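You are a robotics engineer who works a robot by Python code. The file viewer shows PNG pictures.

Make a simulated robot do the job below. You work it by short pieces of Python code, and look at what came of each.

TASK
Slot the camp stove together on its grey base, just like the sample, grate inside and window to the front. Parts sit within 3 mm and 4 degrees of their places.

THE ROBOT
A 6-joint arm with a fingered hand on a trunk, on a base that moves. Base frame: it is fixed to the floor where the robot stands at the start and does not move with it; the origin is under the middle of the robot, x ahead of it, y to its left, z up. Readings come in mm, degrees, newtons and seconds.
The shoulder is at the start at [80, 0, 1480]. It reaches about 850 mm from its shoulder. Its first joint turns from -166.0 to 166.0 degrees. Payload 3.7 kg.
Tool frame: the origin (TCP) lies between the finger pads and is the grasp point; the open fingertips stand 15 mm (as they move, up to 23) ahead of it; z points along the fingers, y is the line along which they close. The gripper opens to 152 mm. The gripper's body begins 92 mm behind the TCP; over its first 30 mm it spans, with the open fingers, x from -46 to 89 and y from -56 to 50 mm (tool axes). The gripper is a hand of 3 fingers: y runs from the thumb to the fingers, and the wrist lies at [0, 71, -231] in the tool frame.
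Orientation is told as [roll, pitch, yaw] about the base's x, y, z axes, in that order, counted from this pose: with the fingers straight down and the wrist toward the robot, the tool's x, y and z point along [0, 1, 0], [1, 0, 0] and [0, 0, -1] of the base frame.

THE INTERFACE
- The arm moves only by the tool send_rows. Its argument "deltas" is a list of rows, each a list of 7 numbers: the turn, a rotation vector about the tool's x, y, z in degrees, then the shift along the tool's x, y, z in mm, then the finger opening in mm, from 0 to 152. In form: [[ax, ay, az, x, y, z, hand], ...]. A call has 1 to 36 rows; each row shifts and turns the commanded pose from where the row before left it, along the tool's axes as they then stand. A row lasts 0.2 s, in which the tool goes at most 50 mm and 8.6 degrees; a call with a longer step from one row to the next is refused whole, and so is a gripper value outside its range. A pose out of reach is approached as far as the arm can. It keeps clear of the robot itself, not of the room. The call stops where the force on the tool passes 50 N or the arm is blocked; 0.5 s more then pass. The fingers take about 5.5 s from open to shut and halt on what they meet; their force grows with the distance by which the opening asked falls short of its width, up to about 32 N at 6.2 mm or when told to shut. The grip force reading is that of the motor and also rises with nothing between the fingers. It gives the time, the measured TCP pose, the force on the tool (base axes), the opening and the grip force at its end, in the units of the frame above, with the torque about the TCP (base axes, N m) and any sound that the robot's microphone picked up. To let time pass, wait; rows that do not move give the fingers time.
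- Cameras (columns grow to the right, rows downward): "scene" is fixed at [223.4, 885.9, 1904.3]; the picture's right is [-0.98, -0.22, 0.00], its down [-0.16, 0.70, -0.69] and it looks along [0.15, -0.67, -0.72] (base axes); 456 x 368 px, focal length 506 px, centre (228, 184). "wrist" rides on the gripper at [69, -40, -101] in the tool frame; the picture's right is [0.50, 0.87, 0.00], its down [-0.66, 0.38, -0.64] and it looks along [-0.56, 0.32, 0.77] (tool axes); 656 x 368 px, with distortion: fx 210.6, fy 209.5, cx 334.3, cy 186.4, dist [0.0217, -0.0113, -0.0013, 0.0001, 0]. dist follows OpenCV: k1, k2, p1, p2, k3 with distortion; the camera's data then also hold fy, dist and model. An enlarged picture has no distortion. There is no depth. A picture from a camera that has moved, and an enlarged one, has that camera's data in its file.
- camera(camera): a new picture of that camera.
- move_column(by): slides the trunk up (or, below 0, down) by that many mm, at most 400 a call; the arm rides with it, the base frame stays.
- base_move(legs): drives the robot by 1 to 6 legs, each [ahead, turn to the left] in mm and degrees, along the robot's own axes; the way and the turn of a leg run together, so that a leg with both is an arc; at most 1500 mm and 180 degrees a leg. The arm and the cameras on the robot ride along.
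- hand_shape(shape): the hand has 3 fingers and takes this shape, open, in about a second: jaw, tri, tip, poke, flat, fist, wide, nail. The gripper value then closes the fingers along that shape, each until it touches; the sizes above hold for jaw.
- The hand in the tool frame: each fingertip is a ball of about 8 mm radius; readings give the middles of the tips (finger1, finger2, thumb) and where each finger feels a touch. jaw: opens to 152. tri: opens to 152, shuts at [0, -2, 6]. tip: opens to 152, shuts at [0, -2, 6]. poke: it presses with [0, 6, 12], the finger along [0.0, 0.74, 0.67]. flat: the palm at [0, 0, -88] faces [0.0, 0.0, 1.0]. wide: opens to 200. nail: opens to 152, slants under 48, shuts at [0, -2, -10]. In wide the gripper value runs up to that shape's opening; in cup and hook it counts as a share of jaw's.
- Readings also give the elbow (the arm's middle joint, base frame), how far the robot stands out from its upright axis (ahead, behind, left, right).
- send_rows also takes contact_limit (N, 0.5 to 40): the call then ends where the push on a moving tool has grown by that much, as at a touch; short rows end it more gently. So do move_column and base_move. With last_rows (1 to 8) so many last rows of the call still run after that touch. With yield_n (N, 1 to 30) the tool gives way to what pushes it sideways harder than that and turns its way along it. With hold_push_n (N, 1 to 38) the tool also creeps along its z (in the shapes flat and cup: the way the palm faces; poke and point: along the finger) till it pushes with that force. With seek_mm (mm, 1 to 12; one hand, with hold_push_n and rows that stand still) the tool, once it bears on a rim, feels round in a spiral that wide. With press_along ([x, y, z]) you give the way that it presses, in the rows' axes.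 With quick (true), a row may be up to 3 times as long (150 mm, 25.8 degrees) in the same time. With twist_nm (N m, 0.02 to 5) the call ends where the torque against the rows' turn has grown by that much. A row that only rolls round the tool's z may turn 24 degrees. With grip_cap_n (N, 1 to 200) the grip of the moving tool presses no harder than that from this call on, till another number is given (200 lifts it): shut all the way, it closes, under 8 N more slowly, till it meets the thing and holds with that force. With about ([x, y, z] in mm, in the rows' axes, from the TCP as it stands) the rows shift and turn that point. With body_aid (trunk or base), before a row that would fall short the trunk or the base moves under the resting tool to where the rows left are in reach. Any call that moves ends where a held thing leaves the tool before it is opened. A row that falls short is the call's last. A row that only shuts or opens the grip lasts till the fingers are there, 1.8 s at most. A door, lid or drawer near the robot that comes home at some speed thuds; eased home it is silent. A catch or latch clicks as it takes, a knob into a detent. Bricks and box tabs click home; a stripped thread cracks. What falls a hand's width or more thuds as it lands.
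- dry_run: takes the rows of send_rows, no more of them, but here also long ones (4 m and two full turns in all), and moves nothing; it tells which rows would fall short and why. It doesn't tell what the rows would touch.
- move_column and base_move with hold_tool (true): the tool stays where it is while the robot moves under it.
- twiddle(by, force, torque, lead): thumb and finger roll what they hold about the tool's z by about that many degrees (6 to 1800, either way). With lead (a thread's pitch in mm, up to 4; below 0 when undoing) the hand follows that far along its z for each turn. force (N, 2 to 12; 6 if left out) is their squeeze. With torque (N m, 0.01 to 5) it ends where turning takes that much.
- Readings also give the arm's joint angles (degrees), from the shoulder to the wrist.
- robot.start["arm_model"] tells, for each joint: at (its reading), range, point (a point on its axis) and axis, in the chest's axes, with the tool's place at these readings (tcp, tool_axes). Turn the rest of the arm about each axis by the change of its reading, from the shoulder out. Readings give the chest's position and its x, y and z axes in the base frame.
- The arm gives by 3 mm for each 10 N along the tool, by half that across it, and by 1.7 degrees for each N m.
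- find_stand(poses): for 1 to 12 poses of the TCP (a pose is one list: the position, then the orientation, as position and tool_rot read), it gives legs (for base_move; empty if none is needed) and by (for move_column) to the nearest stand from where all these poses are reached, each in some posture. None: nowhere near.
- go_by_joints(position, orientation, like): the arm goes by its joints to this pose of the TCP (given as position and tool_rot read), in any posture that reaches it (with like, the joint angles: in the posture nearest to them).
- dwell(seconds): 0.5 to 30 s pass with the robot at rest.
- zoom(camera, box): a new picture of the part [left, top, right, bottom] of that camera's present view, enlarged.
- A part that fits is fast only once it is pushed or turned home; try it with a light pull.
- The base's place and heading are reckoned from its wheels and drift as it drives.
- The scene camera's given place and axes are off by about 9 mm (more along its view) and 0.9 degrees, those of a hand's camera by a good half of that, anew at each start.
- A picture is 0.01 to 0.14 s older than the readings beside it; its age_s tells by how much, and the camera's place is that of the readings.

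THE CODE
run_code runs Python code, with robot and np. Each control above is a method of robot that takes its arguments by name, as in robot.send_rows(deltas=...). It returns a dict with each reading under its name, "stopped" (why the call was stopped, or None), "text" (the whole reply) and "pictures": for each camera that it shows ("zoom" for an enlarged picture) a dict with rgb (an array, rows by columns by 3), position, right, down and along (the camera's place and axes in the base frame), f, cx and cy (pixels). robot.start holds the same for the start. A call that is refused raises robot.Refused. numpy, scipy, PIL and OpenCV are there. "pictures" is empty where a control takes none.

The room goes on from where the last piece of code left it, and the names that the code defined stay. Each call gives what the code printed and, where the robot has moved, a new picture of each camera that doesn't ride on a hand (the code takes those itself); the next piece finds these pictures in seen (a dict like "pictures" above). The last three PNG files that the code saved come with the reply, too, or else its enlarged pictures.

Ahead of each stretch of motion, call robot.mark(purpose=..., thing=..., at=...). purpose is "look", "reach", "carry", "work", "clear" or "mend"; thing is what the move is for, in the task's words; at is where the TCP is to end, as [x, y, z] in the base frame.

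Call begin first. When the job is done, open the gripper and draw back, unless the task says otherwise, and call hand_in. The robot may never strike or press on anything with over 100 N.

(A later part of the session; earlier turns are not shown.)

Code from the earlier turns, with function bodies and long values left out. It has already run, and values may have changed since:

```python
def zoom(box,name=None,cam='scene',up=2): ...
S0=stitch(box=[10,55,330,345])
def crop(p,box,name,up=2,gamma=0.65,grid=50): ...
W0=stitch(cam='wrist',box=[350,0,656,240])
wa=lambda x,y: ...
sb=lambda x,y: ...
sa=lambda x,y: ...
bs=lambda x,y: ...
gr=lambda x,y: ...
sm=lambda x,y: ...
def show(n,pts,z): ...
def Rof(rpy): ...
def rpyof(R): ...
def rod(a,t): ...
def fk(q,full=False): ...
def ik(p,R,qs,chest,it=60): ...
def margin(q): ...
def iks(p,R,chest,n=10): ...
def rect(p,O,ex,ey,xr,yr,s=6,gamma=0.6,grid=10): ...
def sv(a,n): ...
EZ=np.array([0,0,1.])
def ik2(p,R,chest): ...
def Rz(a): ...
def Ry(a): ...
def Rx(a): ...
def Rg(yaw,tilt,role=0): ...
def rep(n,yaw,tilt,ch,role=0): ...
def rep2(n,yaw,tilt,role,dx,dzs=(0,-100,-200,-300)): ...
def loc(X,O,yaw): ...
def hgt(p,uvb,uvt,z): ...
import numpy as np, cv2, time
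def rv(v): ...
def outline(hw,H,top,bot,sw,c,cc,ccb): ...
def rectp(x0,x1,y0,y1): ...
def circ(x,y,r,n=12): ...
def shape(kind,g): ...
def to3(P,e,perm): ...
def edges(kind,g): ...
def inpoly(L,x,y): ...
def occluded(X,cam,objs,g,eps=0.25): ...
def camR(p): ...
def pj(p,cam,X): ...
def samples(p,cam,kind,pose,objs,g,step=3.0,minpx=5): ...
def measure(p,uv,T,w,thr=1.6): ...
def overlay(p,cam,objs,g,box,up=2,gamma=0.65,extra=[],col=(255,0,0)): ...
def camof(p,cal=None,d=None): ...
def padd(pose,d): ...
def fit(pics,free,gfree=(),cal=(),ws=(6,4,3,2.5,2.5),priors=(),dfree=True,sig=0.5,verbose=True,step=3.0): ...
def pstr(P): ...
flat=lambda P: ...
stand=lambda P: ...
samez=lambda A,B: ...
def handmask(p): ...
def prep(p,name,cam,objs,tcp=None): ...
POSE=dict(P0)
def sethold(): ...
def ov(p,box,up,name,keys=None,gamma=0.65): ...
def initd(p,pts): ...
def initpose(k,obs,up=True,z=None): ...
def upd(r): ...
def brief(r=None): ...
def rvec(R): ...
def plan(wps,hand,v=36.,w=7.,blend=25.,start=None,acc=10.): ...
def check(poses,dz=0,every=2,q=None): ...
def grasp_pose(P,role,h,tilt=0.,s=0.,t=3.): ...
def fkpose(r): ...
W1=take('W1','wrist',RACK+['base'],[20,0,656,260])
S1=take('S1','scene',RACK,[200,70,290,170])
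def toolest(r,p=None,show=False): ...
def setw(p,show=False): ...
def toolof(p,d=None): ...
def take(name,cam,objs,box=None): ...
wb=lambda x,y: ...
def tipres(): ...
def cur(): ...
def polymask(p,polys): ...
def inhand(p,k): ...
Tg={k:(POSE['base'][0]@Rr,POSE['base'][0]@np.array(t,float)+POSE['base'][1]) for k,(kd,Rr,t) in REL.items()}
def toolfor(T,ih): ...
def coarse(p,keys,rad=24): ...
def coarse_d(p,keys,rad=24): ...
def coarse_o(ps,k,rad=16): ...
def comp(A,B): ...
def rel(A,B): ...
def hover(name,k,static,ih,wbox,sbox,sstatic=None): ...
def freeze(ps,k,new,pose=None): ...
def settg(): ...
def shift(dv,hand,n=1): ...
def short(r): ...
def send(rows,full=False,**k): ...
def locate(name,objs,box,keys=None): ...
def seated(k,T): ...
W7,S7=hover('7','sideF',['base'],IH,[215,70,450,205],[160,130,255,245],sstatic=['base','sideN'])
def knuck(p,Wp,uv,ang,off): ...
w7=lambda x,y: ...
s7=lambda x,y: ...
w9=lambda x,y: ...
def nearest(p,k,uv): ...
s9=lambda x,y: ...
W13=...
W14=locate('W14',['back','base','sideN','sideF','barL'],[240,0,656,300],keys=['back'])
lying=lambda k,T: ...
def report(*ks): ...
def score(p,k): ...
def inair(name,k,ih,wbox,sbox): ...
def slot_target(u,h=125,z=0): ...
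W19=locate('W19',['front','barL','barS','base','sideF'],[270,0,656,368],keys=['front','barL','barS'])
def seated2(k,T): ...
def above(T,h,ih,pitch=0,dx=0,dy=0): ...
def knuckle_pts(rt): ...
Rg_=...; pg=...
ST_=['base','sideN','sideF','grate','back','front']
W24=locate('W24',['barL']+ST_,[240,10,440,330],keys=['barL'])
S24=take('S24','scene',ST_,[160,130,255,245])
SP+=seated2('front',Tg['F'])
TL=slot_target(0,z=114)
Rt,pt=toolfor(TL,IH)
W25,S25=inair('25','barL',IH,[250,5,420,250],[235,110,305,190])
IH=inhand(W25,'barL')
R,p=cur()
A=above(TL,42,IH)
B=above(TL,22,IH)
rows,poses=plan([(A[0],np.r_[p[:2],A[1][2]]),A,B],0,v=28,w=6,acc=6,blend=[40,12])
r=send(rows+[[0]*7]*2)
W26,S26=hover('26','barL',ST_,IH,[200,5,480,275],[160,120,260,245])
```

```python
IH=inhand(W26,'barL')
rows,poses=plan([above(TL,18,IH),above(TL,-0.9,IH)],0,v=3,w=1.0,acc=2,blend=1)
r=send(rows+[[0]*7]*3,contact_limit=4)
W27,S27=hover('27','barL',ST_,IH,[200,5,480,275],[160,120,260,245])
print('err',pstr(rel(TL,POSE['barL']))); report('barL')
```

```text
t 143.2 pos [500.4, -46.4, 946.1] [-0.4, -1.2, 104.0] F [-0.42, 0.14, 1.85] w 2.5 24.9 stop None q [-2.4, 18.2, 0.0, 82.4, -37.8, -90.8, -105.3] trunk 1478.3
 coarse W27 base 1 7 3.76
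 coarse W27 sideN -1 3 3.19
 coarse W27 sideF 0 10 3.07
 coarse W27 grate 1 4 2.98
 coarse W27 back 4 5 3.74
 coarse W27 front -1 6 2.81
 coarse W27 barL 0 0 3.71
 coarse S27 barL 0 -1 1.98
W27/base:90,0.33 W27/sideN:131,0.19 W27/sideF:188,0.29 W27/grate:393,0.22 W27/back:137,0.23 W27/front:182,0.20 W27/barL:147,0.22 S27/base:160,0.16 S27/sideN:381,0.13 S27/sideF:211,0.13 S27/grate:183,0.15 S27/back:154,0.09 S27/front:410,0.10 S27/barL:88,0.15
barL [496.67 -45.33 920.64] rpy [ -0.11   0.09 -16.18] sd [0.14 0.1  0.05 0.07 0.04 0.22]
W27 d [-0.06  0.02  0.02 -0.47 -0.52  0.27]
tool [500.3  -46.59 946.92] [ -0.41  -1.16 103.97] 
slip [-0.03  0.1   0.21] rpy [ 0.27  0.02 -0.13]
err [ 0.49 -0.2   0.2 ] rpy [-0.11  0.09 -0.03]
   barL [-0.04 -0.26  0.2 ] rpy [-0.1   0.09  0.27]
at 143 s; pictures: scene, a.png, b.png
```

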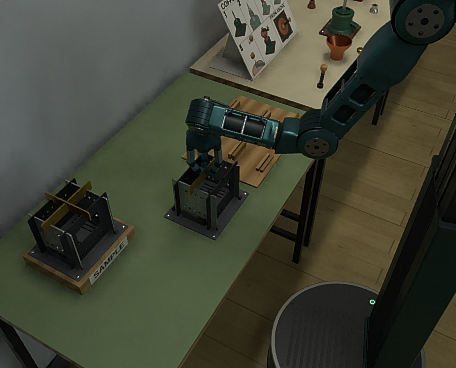

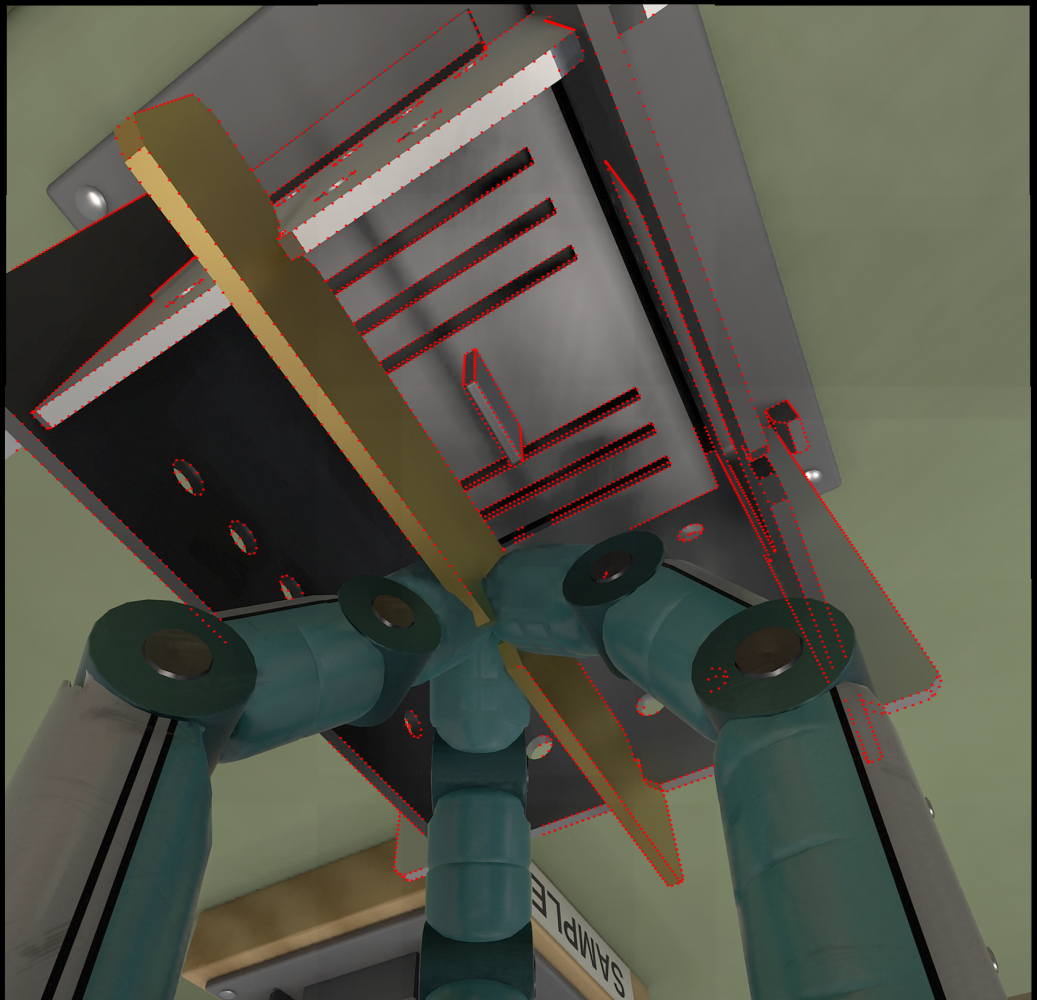

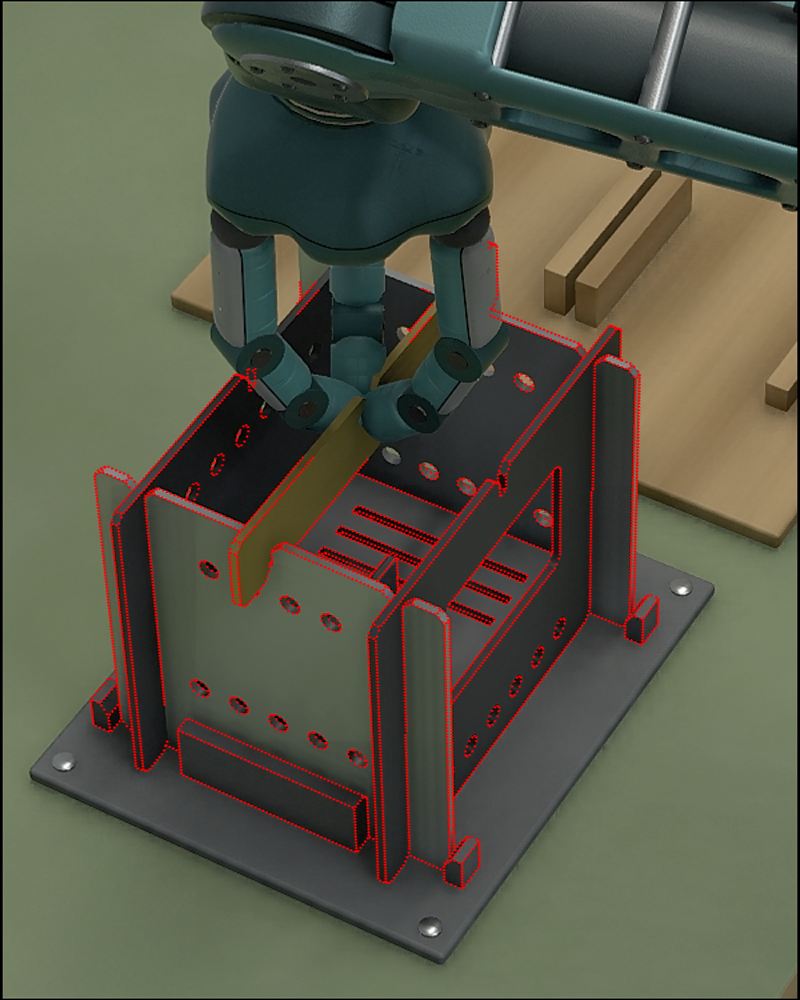

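```python
w13=lambda x,y:(1020+x/.5556,y/.5556)
for off in (8,9):
    print('closed',knuck(W7,W7,w7(510,553),270,off),knuck(W7,W7,w7(798,506),30,off),'21:',knuck(W13,W13,w13(387,533),270,off),knuck(W13,W13,w13(698,503),30,off),'55:',knuck(W1,W1,(1557,897),270,off),knuck(W1,W1,(2436,842),30,off))
print(knuck(W13,W13,w13(183,581),270,9.5),knuck(W13,W13,w13(846,586),30,9.5))
for dz in (-60,-100,-130):
  for s in (-30,30):
    Rg_,pg=grasp_pose(POSE['barS'],60,23.5,s=s); Rp,pp=grasp_pose(Tg['BS'],60,23.5,s=s)
    print(dz,s); check([(Rg_,pg+[0,0,35]),(Rg_,pg),(Rg_,pg+[0,0,160]),(Rp,pp+[0,0,55]),(Rp,pp)],dz,1,q=[55,40,0,60,-40,-95,-95])
```

```text
closed [ 18.41 -13.46] [24.38 -9.38] 21: [ 30.99 -13.  ] [36.66 -8.27] 55: [ 45.22 -14.37] [51.12 -9.96]
closed [ 18.73 -14.9 ] [ 24.7  -10.97] 21: [ 31.11 -14.45] [36.78 -9.88] 55: [ 45.13 -15.8 ] [ 51.02 -11.53]
[ 51.95 -42.  ] [ 50.38 -41.8 ]
-60 -30
0 [ 299. -451.  873.] [ 0.  0. 44.] [ 56.  36.  49. -40. -80. -94.] err 0.0 margin 35.0
1 [ 299. -451.  838.] [ 0.  0. 44.] [ 56.  40.  34. -42. -71. -86.] err 0.0 margin 31.7
2 [ 299. -451.  998.] [ 0.  0. 44.] [  56.   36.   76.  -40. -101. -111.] err 0.0 margin 14.2
3 [ 524.  -58. 1005.] [  0.   0. 134.] [   1.   22.  103.  -27.  -94. -144.] err 0.0 margin 21.2
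4 [524. -58. 950.] [  0.   0. 134.] [   1.   19.   95.  -27.  -84. -139.] err 0.0 margin 30.7
-60 30
0 [ 316. -393.  873.] [ 0.  0. 44.] [ 50.  27.  65. -40. -89. -94.] err 0.0 margin 26.0
1 [ 316. -393.  838.] [ 0.  0. 44.] [ 50.  28.  55. -40. -82. -88.] err 0.0 margin 32.7
2 [ 316. -393.  998.] [ 0.  0. 44.] [  50.   30.   87.  -42. -108. -111.] err 0.0 margin 6.7
3 [ 467.  -41. 1005.] [  0.   0. 134.] [  -2.   14.  116.  -29.  -99. -145.] err 0.0 margin 15.7
4 [467. -41. 950.] [  0.   0. 134.] [  -2.    9.  109.  -29.  -89. -139.] err 0.0 margin 25.8
-100 -30
0 [ 299. -451.  873.] [ 0.  0. 44.] [  56.   34.   61.  -39.  -88. -101.] err 0.0 margin 27.4
1 [ 299. -451.  838.] [ 0.  0. 44.] [ 56.  35.  51. -40. -81. -95.] err 0.0 margin 34.0
2 [ 299. -451.  998.] [ 0.  0. 44.] [  56.   38.   81.  -41. -106. -116.] err 0.0 margin 8.9
3 [ 524.  -58. 1005.] [  0.   0. 134.] [   1.   25.  107.  -28. -101. -148.] err 0.0 margin 14.5
4 [524. -58. 950.] [  0.   0. 134.] [   1.   21.  101.  -27.  -91. -143.] err 0.0 margin 23.7
-100 30
0 [ 316. -393.  873.] [ 0.  0. 44.] [  50.   27.   74.  -40.  -96. -100.] err 0.0 margin 19.2
1 [ 316. -393.  838.] [ 0.  0. 44.] [ 50.  27.  66. -40. -90. -95.] err 0.0 margin 25.1
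2 [ 316. -393.  998.] [ 0.  0. 44.] [  50.   33.   92.  -44. -113. -116.] err 0.0 margin 1.5
3 [ 467.  -41. 1005.] [  0.   0. 134.] [  -2.   18.  120.  -30. -107. -149.] err 0.0 margin 8.4
4 [467. -41. 950.] [  0.   0. 134.] [  -2.   12.  114.  -29.  -97. -143.] err 0.0 margin 18.5
-130 -30
0 [ 299. -451.  873.] [ 0.  0. 44.] [  56.   34.   67.  -39.  -93. -105.] err 0.0 margin 22.4
1 [ 299. -451.  838.] [ 0.  0. 44.] [  56.   34.   59.  -39.  -87. -100.] err 0.0 margin 28.3
2 [ 299. -451.  998.] [ 0.  0. 44.] [  56.   40.   84.  -42. -110. -120.] err 0.0 margin 5.2
3 [ 524.  -58. 1005.] [  0.   0. 134.] [   1.   28.  109.  -28. -105. -150.] err 0.0 margin 9.6
4 [524. -58. 950.] [  0.   0. 134.] [   1.   23.  104.  -27.  -96. -145.] err 0.0 margin 18.6
-130 30
0 [ 316. -393.  873.] [ 0.  0. 44.] [  50.   27.   79.  -41. -100. -104.] err 0.0 margin 14.6
1 [ 316. -393.  838.] [ 0.  0. 44.] [ 50.  27.  73. -40. -95. -99.] err 0.0 margin 20.0
2 [ 316. -393.  998.] [ 0.  0. 44.] [  50.   35.   94.  -46. -117. -120.] err 0.0 margin -2.1
3 [ 467.  -41. 1005.] [  0.   0. 134.] [  -2.   21.  123.  -31. -112. -152.] err 0.0 margin 3.1
4 [467. -41. 950.] [  0.   0. 134.] [  -2.   15.  118.  -29. -102. -146.] err 0.0 margin 13.0
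at 143 s; pictures: none, as the robot has not moved
```

```python
def finger_axis(rt):
    P=[]
    for a,(r0,z0) in zip(np.radians([30,150,270]),[(24.5,-10.2),(24.5,-10.2),(18.5,-14.2)]):
        e=np.array([np.cos(a),np.sin(a),0]); T=e*rt+EZ*(5 if rt<8 else 6); J=e*(r0+(rt-6)*0.93)+EZ*z0; K=e*np.interp(rt,[6,19,29,36],[42.5,51.5,58,62])+EZ*-42
        P+=[T+(J-T)*t for t in np.linspace(0,1,12)]+[J+(K-J)*t for t in np.linspace(0,1,12)]
    return np.array(P)
I3=(np.eye(3),np.zeros(3))
for h in (22,23.5,25):
  for s in (20,23,26,29):
    R,p=grasp_pose(I3,60,h,s=s); o=[]
    for rt in (6,15,19):
        X=finger_axis(rt)@R.T+p
        d=lambda s0,h0:np.hypot(np.maximum(np.abs(X[:,1]-s0)-1.5,0),np.maximum(X[:,2]-h0,0)).min()-9
        o+=[d(0,30),d(50,16)]
    print(h,s,np.array(o))
for dz in (0,-40):
    Rg_,pg=grasp_pose(POSE['barS'],60,23.5,s=26); check([(Rg_,pg+[0,0,35]),(Rg_,pg)],dz,1,q=[55,40,0,60,-40,-95,-95])
```

```text
22 20 [-0.83 12.12 -7.55  6.36 -9.    3.89]
22 23 [ 1.76 10.05 -4.99  4.19 -7.72  1.7 ]
22 26 [ 4.38  7.99 -2.37  2.02 -5.32 -0.48]
22 29 [ 7.02  5.93  0.33 -0.15 -2.66 -2.27]
23.5 20 [-0.09 13.23 -7.04  7.42 -9.    4.93]
23.5 23 [ 2.53 11.16 -4.32  5.25 -7.37  2.75]
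23.5 26 [ 5.12  9.09 -1.66  3.09 -4.6   0.63]
23.5 29 [ 7.73  7.02  0.98  0.93 -1.98 -0.91]
25 20 [ 0.62 14.29 -6.25  8.43 -8.78  5.94]
25 23 [ 3.25 12.23 -3.68  6.26 -6.64  3.76]
25 26 [ 5.88 10.17 -0.99  4.09 -4.02  1.84]
25 29 [ 8.47  8.11  1.69  2.11 -1.29  0.5 ]
0 [ 315. -397.  873.] [ 0.  0. 44.] [ 51.  31.  44. -41. -76. -83.] err 0.0 margin 39.1
1 [ 315. -397.  838.] [ 0.  0. 44.] [ 51.  40.  17. -46. -63. -70.] err 2.7 margin 15.2
0 [ 315. -397.  873.] [ 0.  0. 44.] [ 51.  28.  58. -40. -85. -91.] err 0.0 margin 30.3
1 [ 315. -397.  838.] [ 0.  0. 44.] [ 51.  31.  46. -41. -77. -84.] err 0.0 margin 37.8
at 143 s; pictures: none, as the robot has not moved
```

```python
R,p=cur()
robot.mark(purpose='clear',thing='long pot bar',at=(p+[0,0,48]).round(1).tolist())
r=send([[0,0,0,0,0,0,36]])
Rg_,pg=grasp_pose(POSE['barS'],60,24,s=28.5)
rows,poses=plan([(R,p+[0,0,48]),(Rof([0,0,74]),np.array([410,-220,990.])),(Rg_,pg+[0,0,86])],36,v=36,w=7,acc=8,blend=[15,80])
q=check(poses,every=3); check([(Rg_,pg)],-50,q=q)
robot.mark(purpose='reach',thing='short pot bar',at=pg.round(1).tolist())
r=send(rows)
r=upd(robot.move_column(by=-50)); short(r)
w=robot.camera(camera='wrist')['pictures']['wrist']
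crop(w,[0,0,656,368],'a',1.6,gamma=0.8)
ST_=['base','sideN','sideF','grate','back','front','barL']
W28=locate('W28',['barS']+ST_,[170,70,656,368],keys=['barS'])
S28=take('S28','scene',ST_,[160,130,255,245])
fit([W28,S28],ST_[1:],priors=SP+[(['barL'],lambda P:rel(TL,P)[1][0]/0.4)],verbose=0); report(*ST_[1:])
ov(S28,np.array([160,130,255,245])*6,1.5,'b')
```

```text
t 144.6 pos [501.2, -48.0, 946.5] [-0.4, -1.2, 104.0] F [-0.07, -0.04, 1.19] w 36.3 0.0 stop None q [-2.4, 18.2, 0.0, 82.2, -37.8, -90.7, -105.3] trunk 1478.3
0 [501. -47. 952.] [ -0.  -1. 104.] [  -2.   18.   83.  -38.  -92. -106.] err 0.0 margin 23.4
3 [489. -68. 994.] [ -0.  -1. 100.] [   0.   18.   93.  -39. -100. -111.] err 0.0 margin 15.4
6 [ 441. -160.  992.] [-0. -0. 84.] [  14.   15.   97.  -40. -102. -110.] err 0.0 margin 13.4
9 [ 393. -251.  978.] [ 0. -0. 69.] [  29.   16.   93.  -40.  -99. -107.] err 0.0 margin 15.6
12 [ 347. -338.  946.] [ 0. -0. 53.] [  42.   21.   78.  -40.  -93. -100.] err 0.0 margin 22.1
15 [ 318. -390.  926.] [ 0.  0. 44.] [ 50.  27.  64. -40. -88. -94.] err 0.0 margin 27.2
16 [ 316. -395.  924.] [ 0.  0. 44.] [ 50.  27.  62. -40. -87. -93.] err 0.0 margin 27.7
0 [ 316. -395.  838.] [ 0.  0. 44.] [ 50.  29.  51. -41. -80. -87.] err 0.0 margin 35.0
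t 148.4 pos [314.7, -394.3, 924.8] [-0.1, -0.2, 43.2] F [0.3, -1.5, 0.8] w 35.9 0.0 stop None q [50.5, 27.1, 0.0, 62.7, -39.8, -87.3, -92.8] trunk 1478.3
t 149.6 pos [314.2, -393.7, 874.2] [0.0, -0.2, 43.4] F [-0.2, -0.6, 0.0] w 35.9 0.1 stop None q [50.5, 27.1, 0.0, 62.7, -39.8, -87.3, -92.7] trunk 1429.6
 coarse W28 barS -3 1 2.7
W28/barS:68,0.22 W28/base:98,0.31 W28/sideF:80,0.26 W28/grate:6,0.09 W28/back:88,0.13 W28/front:9,0.11
W28 d [-0.01  0.    0.03  0.11  0.27 -0.48]
tool [ 314.04 -393.79  874.02] [-0.11 -0.16 43.37]
   sideN [ 0.09  0.87 -0.  ] rpy [-0.   -0.06 -0.39]
   sideF [-0.17  0.17 -0.03] rpy [-0.   -0.02 -0.19]
   grate [ 0.27  0.31 -0.  ] rpy [ 0.   -0.    0.01]
   back [-0.81 -0.87 -0.01] rpy [ 0.   -0.12  0.32]
   front [-1.07  0.52 -0.  ] rpy [0.   0.02 0.29]
   barL [-0.55  0.55  0.99] rpy [0.11 0.07 0.34]
at 150 s; pictures: scene, a.png, b.png
```

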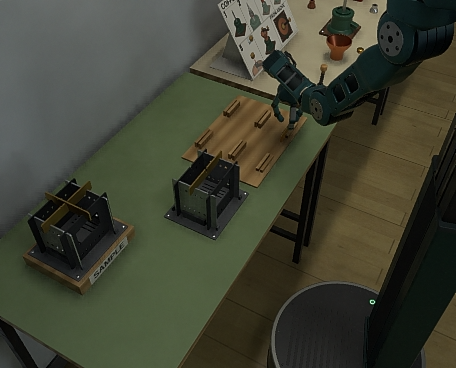

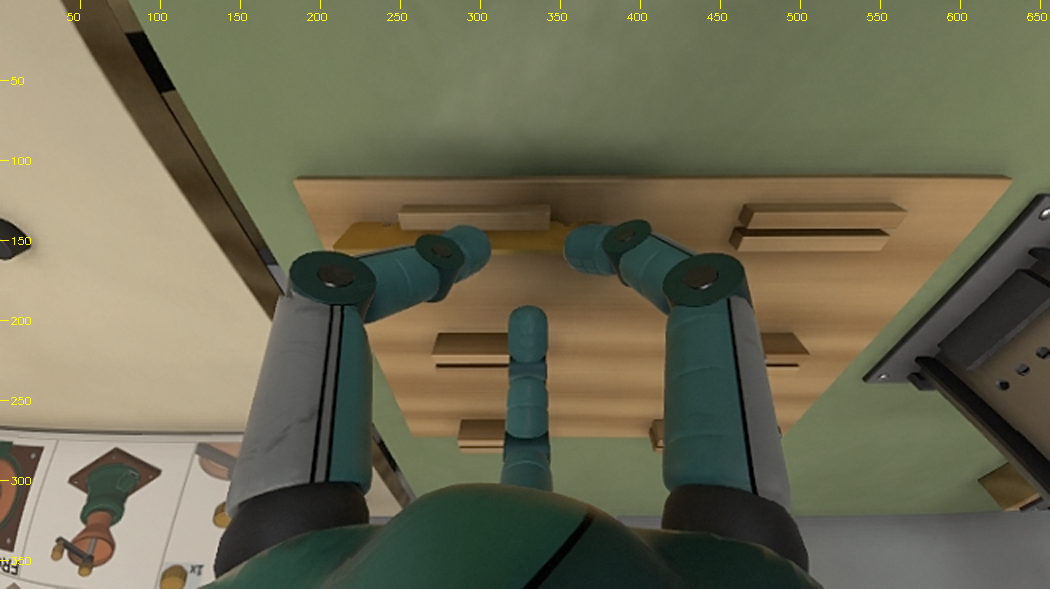

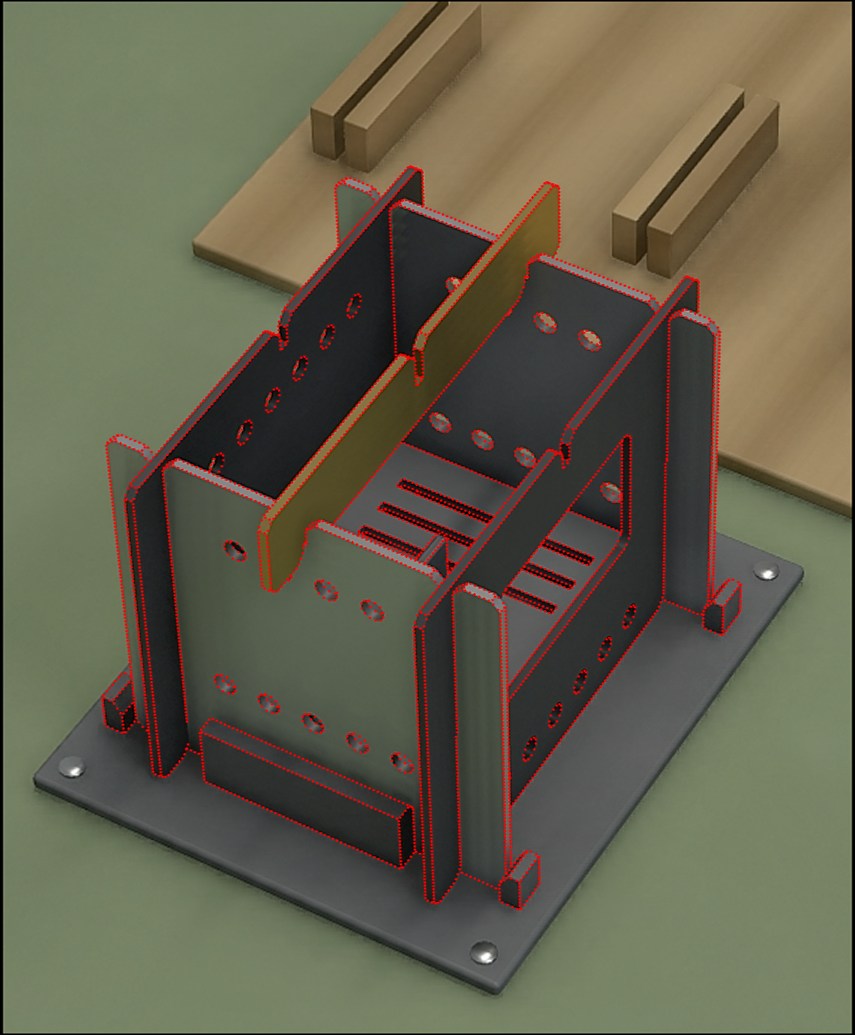

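```python
fit([S28],['barL'],priors=seated2('barL',Tg['BL']),verbose=0); report('barL')
assert np.linalg.norm((cur()[1]-pg)[:2])<6
rows,poses=plan([(Rg_,pg+[0,0,20]),(Rg_,pg)],30,v=12,acc=5,blend=6)
r=send(rows,contact_limit=5)
assert not r['stopped']
r=send([[0,0,0,0,0,0,0]]*2,full=True)
freeze([S0,W0,W1,S1,W19,W28],'barS','barS0')
IH=rel(cur(),POSE['barS']); Rt,pt=toolfor(Tg['BS'],IH)
robot.mark(purpose='carry',thing='short pot bar',at=pt.round(1).tolist())
R,p=cur(); rows,_=plan([(R,p+[0,0,8])],0,v=5,acc=3)
r=send(rows)
W29,S29=inair('29','barS',IH,[150,110,430,215],[265,95,320,160])
```

```text
barL [-0.   -0.34 -0.  ] rpy [0.   0.09 0.29]
t 151.5 pos [316.9, -394.0, 837.9] [0.0, -0.2, 43.3] F [0.5, -0.1, -0.1] w 31.2 0.1 stop None q [50.3, 29.6, 0.0, 50.2, -40.5, -79.8, -86.1] trunk 1429.7
t: 153.4
position: [317.1, -394.1, 837.9]
tool_rot: [-0.1, -0.1, 43.4]
ft_force: [0.2, 0.2, -0.6]
mean force: [0.18, -0.27, 0.2]
ft_torque: [0.02, -0.02, 0.0]
gripper_width: 3.1
finger_force: 25.2
fingertips: [[6.9, 2.7, 4.3], [-8.8, 4.5, 6.4], [0.4, -5.7, 3.9]]
touch: [-, [-4.5, 2.5, 6.0], -]
joint angles: [50.3, 29.5, 0.0, 50.3, -40.5, -79.8, -86.1]
joints allow a turn about the tool's z of: [30.0, -70.0]
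trunk travel left (down, up): [-789.0, 51.0]
robot x, y, heading: [2.5, -0.4, -0.1]
chest position: [-0.1, -1.3, 1429.7]
t 154.3 pos [317.9, -395.1, 845.0] [-0.1, -0.1, 43.4] F [0.2, 0.0, -0.5] w 3.0 25.2 stop None q [50.3, 28.9, 0.0, 53.4, -40.2, -81.6, -87.7] trunk 1429.7
score 0.5274725274725275 [ 313.4  -424.23  817.4 ] rpy [  1.37   1.75 -16.71] slip [ 0.4  -0.48  1.27] rpy [ 1.34  1.83 -0.24]
at 154 s; pictures: scene, a.png, b.png
```

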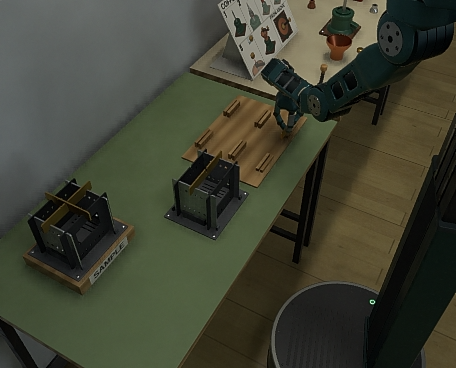

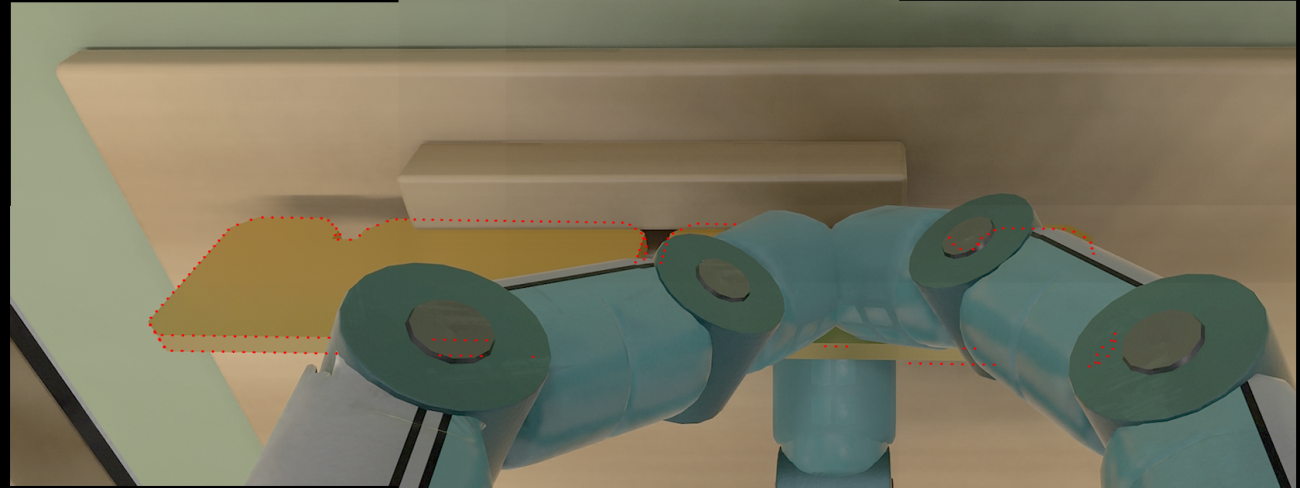

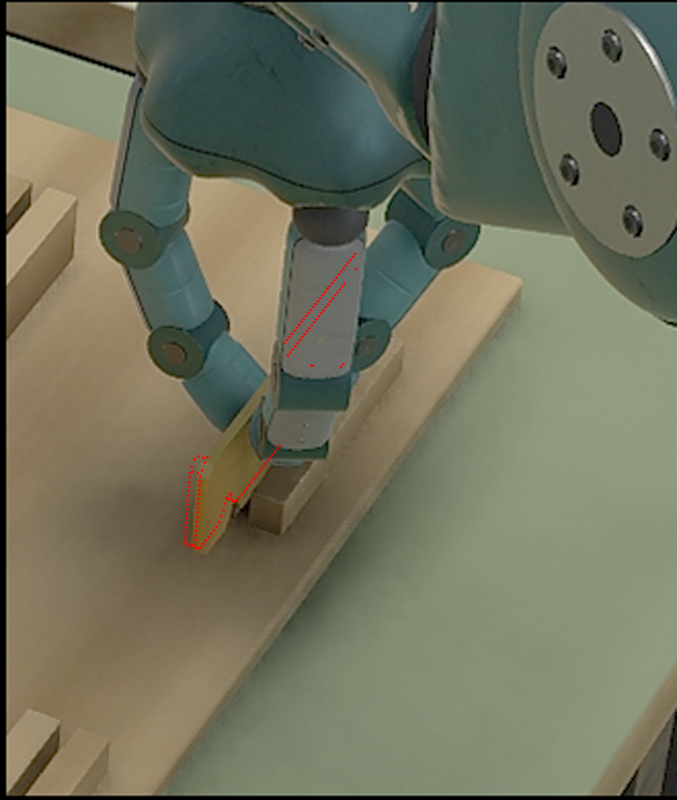

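```python
def cross_target():
    a=comp(POSE['front'],(np.eye(3),np.array([0,0,125.])))[1]; b=comp(POSE['back'],(np.eye(3),np.array([0,0,125.])))[1]; m=comp(POSE['barL'],(np.eye(3),np.array([0,0,20.])))[1]
    d=a-b; c=(a+b+m)/3; c[2]=POSE['base'][1][2]+114
    T=(Rz(np.degrees(np.arctan2(d[1],d[0]))-90),c); print([(x-c)@T[0] for x in (a,m,b)]); return T
TS_=cross_target(); print(pstr(rel(Tg['BS'],TS_)))
IH=padd(IH,np.array([0.7,1.0,-0.2,0.3,-0.3,1.0])); R,p=cur()
A=above(TS_,58,IH); B=above(TS_,39,IH)
rows,poses=plan([(R,p+[0,0,70]),(Rz(32)@R,np.array([360,-290,A[1][2]-4])),A,B],0,v=26,w=5.5,acc=5,blend=[35,45,10])
check(poses,every=3)
r=send(rows+[[0]*7]*2)
W30,S30=hover('30','barS',ST_,IH,[150,40,450,230],[160,120,260,245])
print('err',pstr(rel(TS_,POSE['barS'])))
```

```text
[array([ 0.05, 50.34, 11.  ]), array([-0.1 , -0.72, 20.  ]), array([  0.05, -49.62,  10.99])]
[-0.23  0.69 -0.  ] rpy [ 0.  -0.  -0.8]
0 [ 318. -395.  849.] [-0. -0. 43.] [ 50.  29.  54. -40. -82. -88.] err 0.0 margin 32.9
3 [ 318. -395.  888.] [-0. -0. 43.] [ 50.  27.  65. -40. -90. -94.] err 0.0 margin 25.4
6 [ 332. -361.  944.] [-0. -0. 54.] [  46.   22.   86.  -39.  -98. -109.] err 0.0 margin 17.4
9 [ 353. -309.  987.] [-0. -0. 70.] [  39.   18.  102.  -38. -102. -123.] err 0.0 margin 13.0
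12 [ 379. -246. 1003.] [-0. -0. 86.] [  30.   14.  112.  -36. -103. -131.] err 0.0 margin 11.8
15 [ 408. -177. 1005.] [ -1.  -0. 101.] [  19.   11.  116.  -34. -102. -135.] err 0.0 margin 12.9
18 [ 438. -108. 1006.] [ -1.  -0. 117.] [   8.   11.  118.  -31. -100. -139.] err 0.0 margin 14.8
21 [ 463.  -49. 1007.] [ -1.  -0. 131.] [  -0.   12.  116.  -29.  -98. -142.] err 0.0 margin 17.3
24 [467. -41. 988.] [ -1.  -0. 133.] [  -1.   11.  113.  -28.  -94. -140.] err 0.0 margin 21.2
t 160.0 pos [462.8, -39.5, 986.0] [-1.3, -0.1, 132.8] F [-0.23, 0.06, -0.5] w 3.0 24.9 stop None q [-1.4, 10.4, 0.0, 113.6, -28.1, -93.9, -140.6] trunk 1429.7
 coarse W30 base 0 2 2.95
 coarse W30 sideN 0 1 2.94
 coarse W30 sideF -1 2 4.25
 coarse W30 grate 0 2 3.11
 coarse W30 back 0 2 3.53
 coarse W30 front 0 1 2.61
 coarse W30 barL 0 2 4.4
 coarse W30 barS -6 -4 2.19
 coarse S30 barS 0 -1 1.98
W30/base:25,0.26 W30/sideN:107,0.29 W30/sideF:185,0.26 W30/grate:411,0.23 W30/back:131,0.32 W30/front:167,0.17 W30/barL:123,0.21 W30/barS:71,0.24 S30/base:166,0.14 S30/sideN:380,0.13 S30/sideF:212,0.13 S30/grate:183,0.15 S30/back:213,0.11 S30/front:364,0.11 S30/barL:133,0.11 S30/barS:120,0.12
barS [492.62 -45.32 958.1 ] rpy [ 0.39  1.04 72.36] sd [0.08 0.16 0.06 0.06 0.06 0.07]
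W30 d [-0.06  0.03 -0.02 -0.05 -0.09 -0.19]
tool [463.61 -40.15 986.04] [ -1.2   -0.13 132.77] 
slip [-0.66 -0.07  0.41] rpy [ 0.24  0.99 -0.39]
err [-1.2   3.23 37.65] rpy [ 0.39  1.04 -0.39]
at 160 s; pictures: scene, a.png, b.png
```

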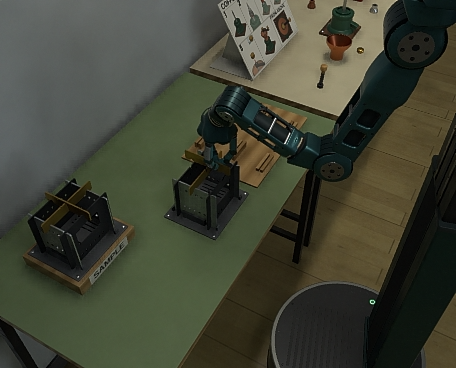

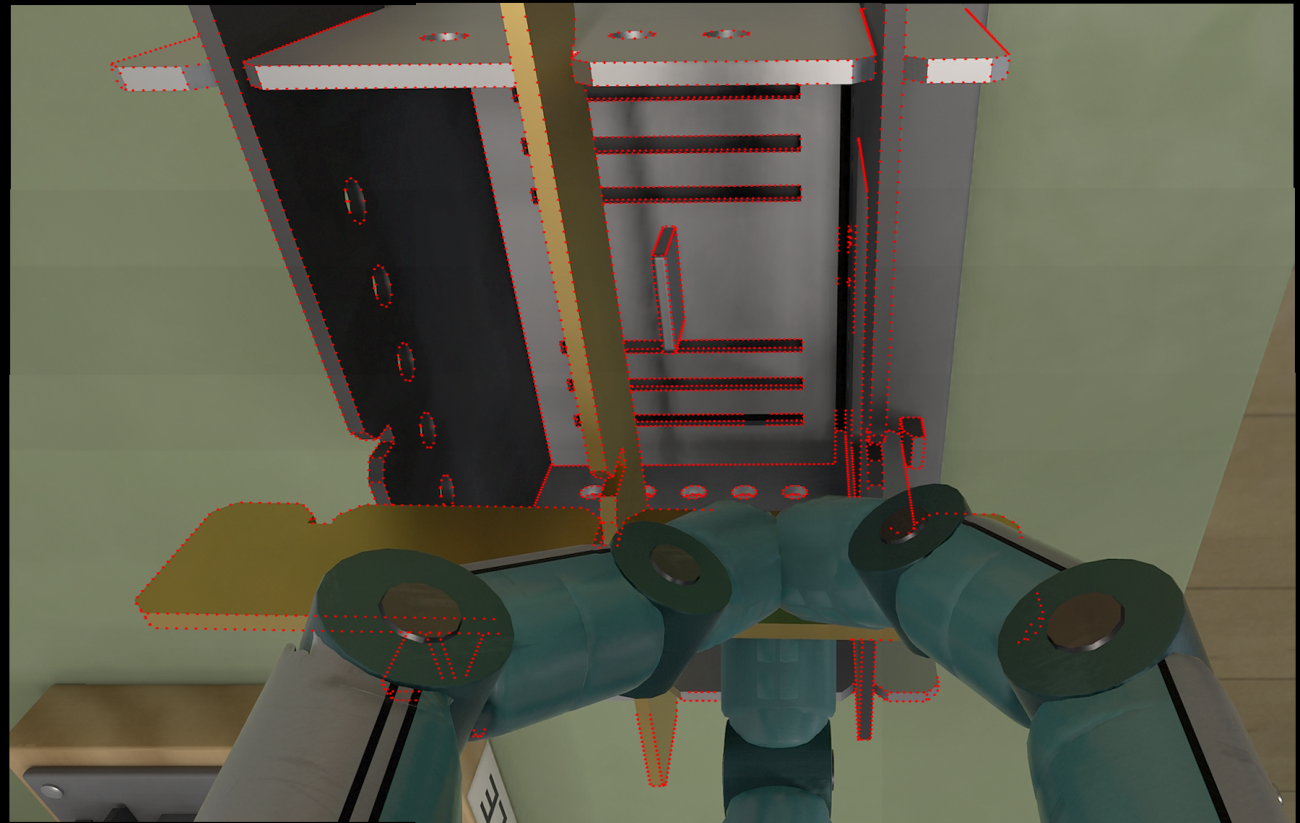

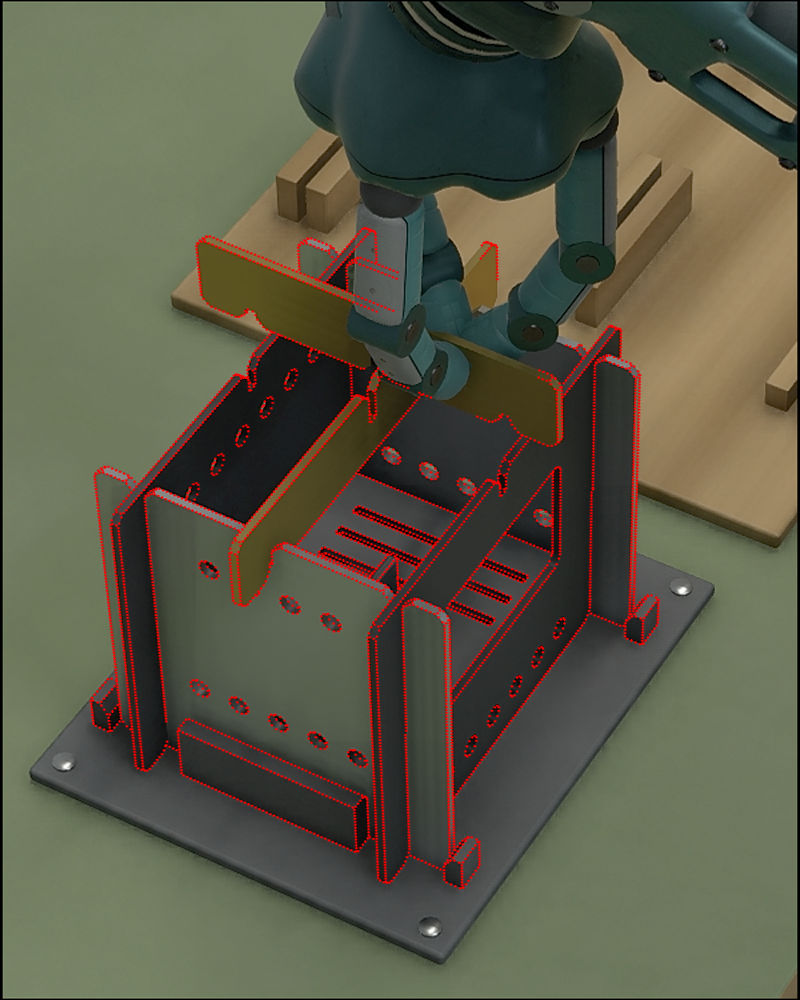

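```python
fit([W30,S30],ST_[1:]+['barS'],priors=SP,verbose=0); report(*ST_[1:]); TS_=cross_target()
IH=inhand(W30,'barS')
rows,poses=plan([above(TS_,33,IH),above(TS_,18.5,IH)],0,v=3,w=1.0,acc=2,blend=1)
r=send(rows+[[0]*7]*2,contact_limit=3.5)
W31,S31=hover('31','barS',ST_,IH,[150,40,450,230],[160,120,260,245])
print('err',pstr(rel(TS_,POSE['barS'])))
```

```text
sideN [0.06 0.87 0.01] rpy [ 0.   -0.04 -0.4 ]
   sideF [-0.12  0.17 -0.  ] rpy [-0.   -0.04 -0.17]
   grate [0.33 0.38 0.03] rpy [-0.02 -0.   -0.07]
   back [-0.84 -0.87 -0.01] rpy [ 0.   -0.1   0.32]
   front [-1.06  0.51  0.  ] rpy [0.   0.02 0.29]
   barL [-0.03 -0.3   0.02] rpy [0.05 0.06 0.3 ]
[array([ 0.04, 50.32, 11.  ]), array([-0.08, -0.69, 20.02]), array([  0.04, -49.63,  11.  ])]
t 162.3 pos [468.7, -40.2, 966.3] [-1.9, -0.2, 133.3] F [0.02, -0.29, -0.45] w 3.0 25.3 stop None q [-0.9, 9.3, 0.0, 110.7, -27.0, -89.7, -139.0] trunk 1429.7
 coarse W31 sideN -4 4 2.93
 coarse W31 sideF -7 9 4.24
 coarse W31 grate -3 4 3.1
 coarse W31 back -5 6 3.46
 coarse W31 front -5 5 2.19
 coarse W31 barL -5 6 3.75
 coarse W31 barS 0 0 2.82
 coarse S31 barS 0 0 2.1
W31/base:13,0.12 W31/sideN:81,0.27 W31/sideF:190,0.23 W31/grate:381,0.20 W31/back:118,0.23 W31/front:182,0.18 W31/barL:113,0.23 W31/barS:68,0.21 S31/base:168,0.15 S31/sideN:380,0.13 S31/sideF:233,0.15 S31/grate:182,0.20 S31/back:198,0.10 S31/front:361,0.11 S31/barL:114,0.10 S31/barS:115,0.13
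barS [496.2  -45.11 939.52] rpy [ 0.18  0.31 72.84] sd [0.1  0.18 0.07 0.06 0.07 0.08]
W31 d [ 0.03  0.02 -0.02 -0.86 -0.52 -0.14]
tool [466.95 -40.49 967.29] [ -1.93  -0.31 133.27] 
slip [-0.01  0.01  0.02] rpy [-0.01 -0.03 -0.  ]
err [ 0.06 -0.13 19.08] rpy [0.18 0.31 0.09]
at 162 s; pictures: scene, a.png, b.png
```

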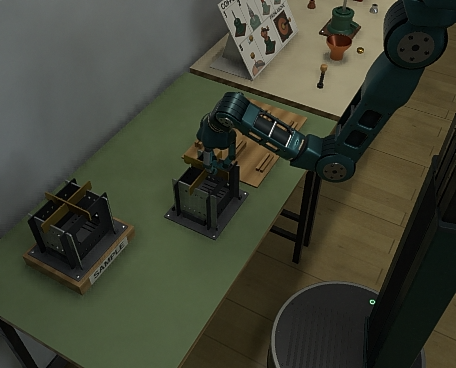

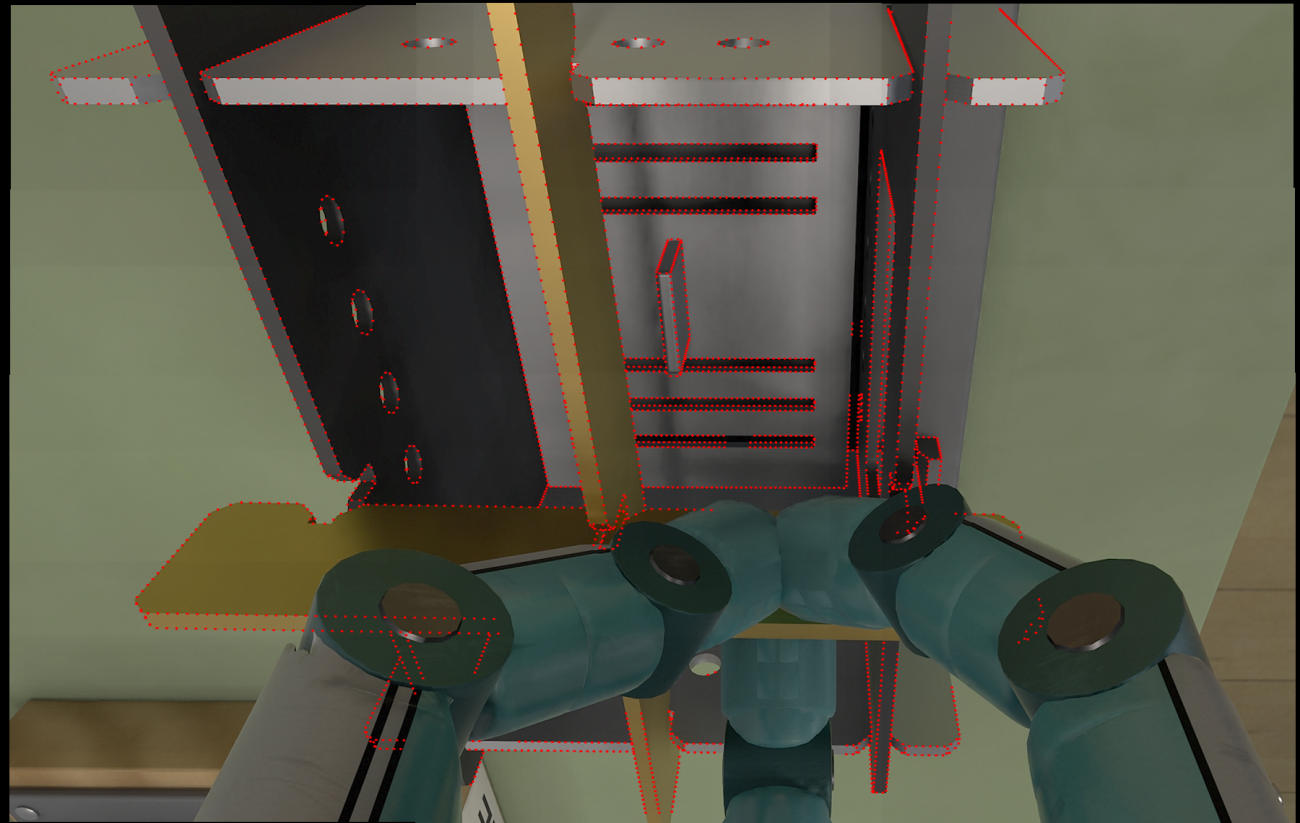

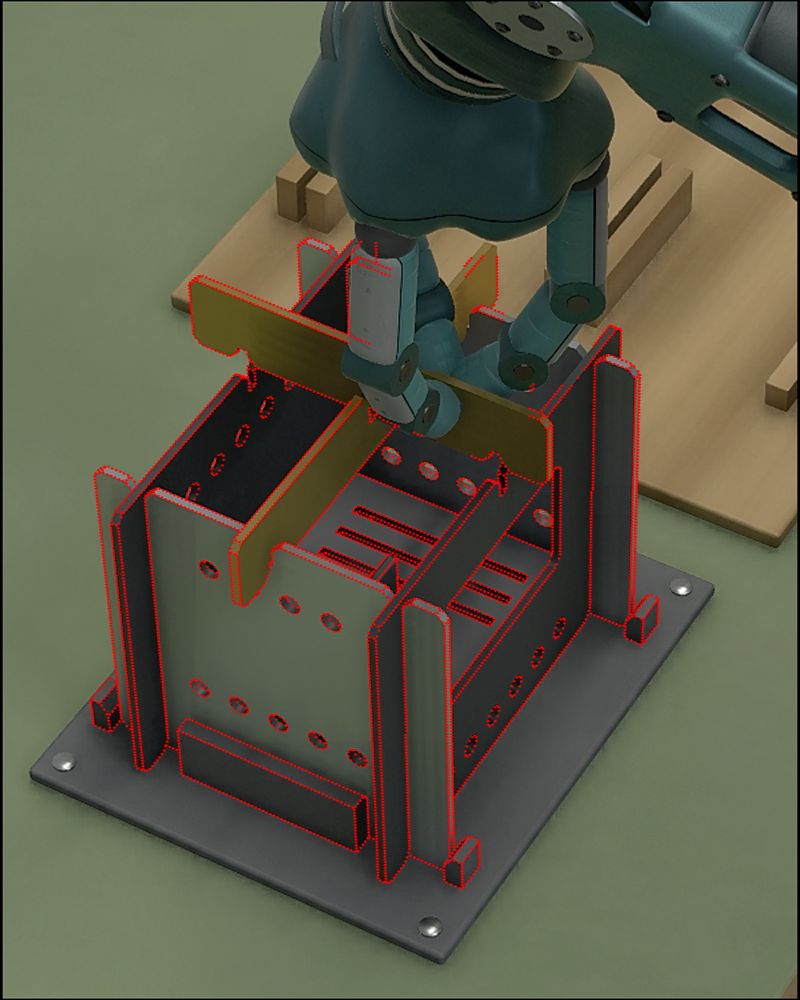

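```python
IH=inhand(W31,'barS')
r=send(shift([0,0,-19.9],0,8)+[[0]*7]*3,contact_limit=4)
W32,S32=hover('32','barS',ST_,IH,[130,40,460,230],[160,120,260,245])
print('err',pstr(rel(TS_,POSE['barS']))); report('barS')
R,p=cur()
for rt in (6,15.5):
    X=finger_axis(rt)@R.T+p; o=[]
    for k,h0 in (('barL',30),('front',130)):
        Y=(X-POSE[k][1])@POSE[k][0]; o.append(np.hypot(np.maximum(np.abs(Y[:,0])-1.5,0),np.maximum(Y[:,2]-h0,0)).min()-9)
    print(rt,o)
```

```text
t 164.6 pos [467.2, -40.8, 947.6] [-1.9, -0.2, 133.3] F [-0.13, 0.13, 1.47] w 3.0 24.5 stop None q [-0.8, 8.2, 0.0, 107.7, -27.1, -86.0, -137.2] trunk 1429.7
 coarse W32 sideN -2 1 3.41
 coarse W32 sideF -4 3 4.51
 coarse W32 grate -2 1 3.1
 coarse W32 back -3 3 3.33
 coarse W32 front -3 1 2.85
 coarse W32 barL -3 1 5.83
 coarse W32 barS -2 2 3.07
 coarse S32 barS 0 0 1.88
W32/sideN:83,0.29 W32/sideF:195,0.27 W32/grate:360,0.21 W32/back:111,0.42 W32/front:145,0.28 W32/barL:90,0.40 W32/barS:56,0.25 S32/base:167,0.15 S32/sideN:379,0.13 S32/sideF:177,0.13 S32/grate:183,0.20 S32/back:191,0.09 S32/front:326,0.11 S32/barL:84,0.14 S32/barS:101,0.17
barS [496.26 -45.22 920.47] rpy [-0.    0.22 72.83] sd [0.11 0.19 0.07 0.07 0.08 0.09]
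W32 d [ 0.05  0.01 -0.01 -0.37 -0.1  -0.07]
tool [466.95 -40.63 948.03] [ -1.94  -0.32 133.26] 
slip [ 0.04 -0.05  0.21] rpy [-0.19 -0.07 -0.01]
err [-0.03 -0.23  0.03] rpy [-0.    0.22  0.08]
   barS [-0.27  0.47  0.03] rpy [-0.    0.22 -0.72]
6 [np.float64(7.707816910899222), np.float64(5.458077685405646)]
15.5 [np.float64(0.6677908946641544), np.float64(-0.9318075052995738)]
at 165 s; pictures: scene, a.png, b.png
```

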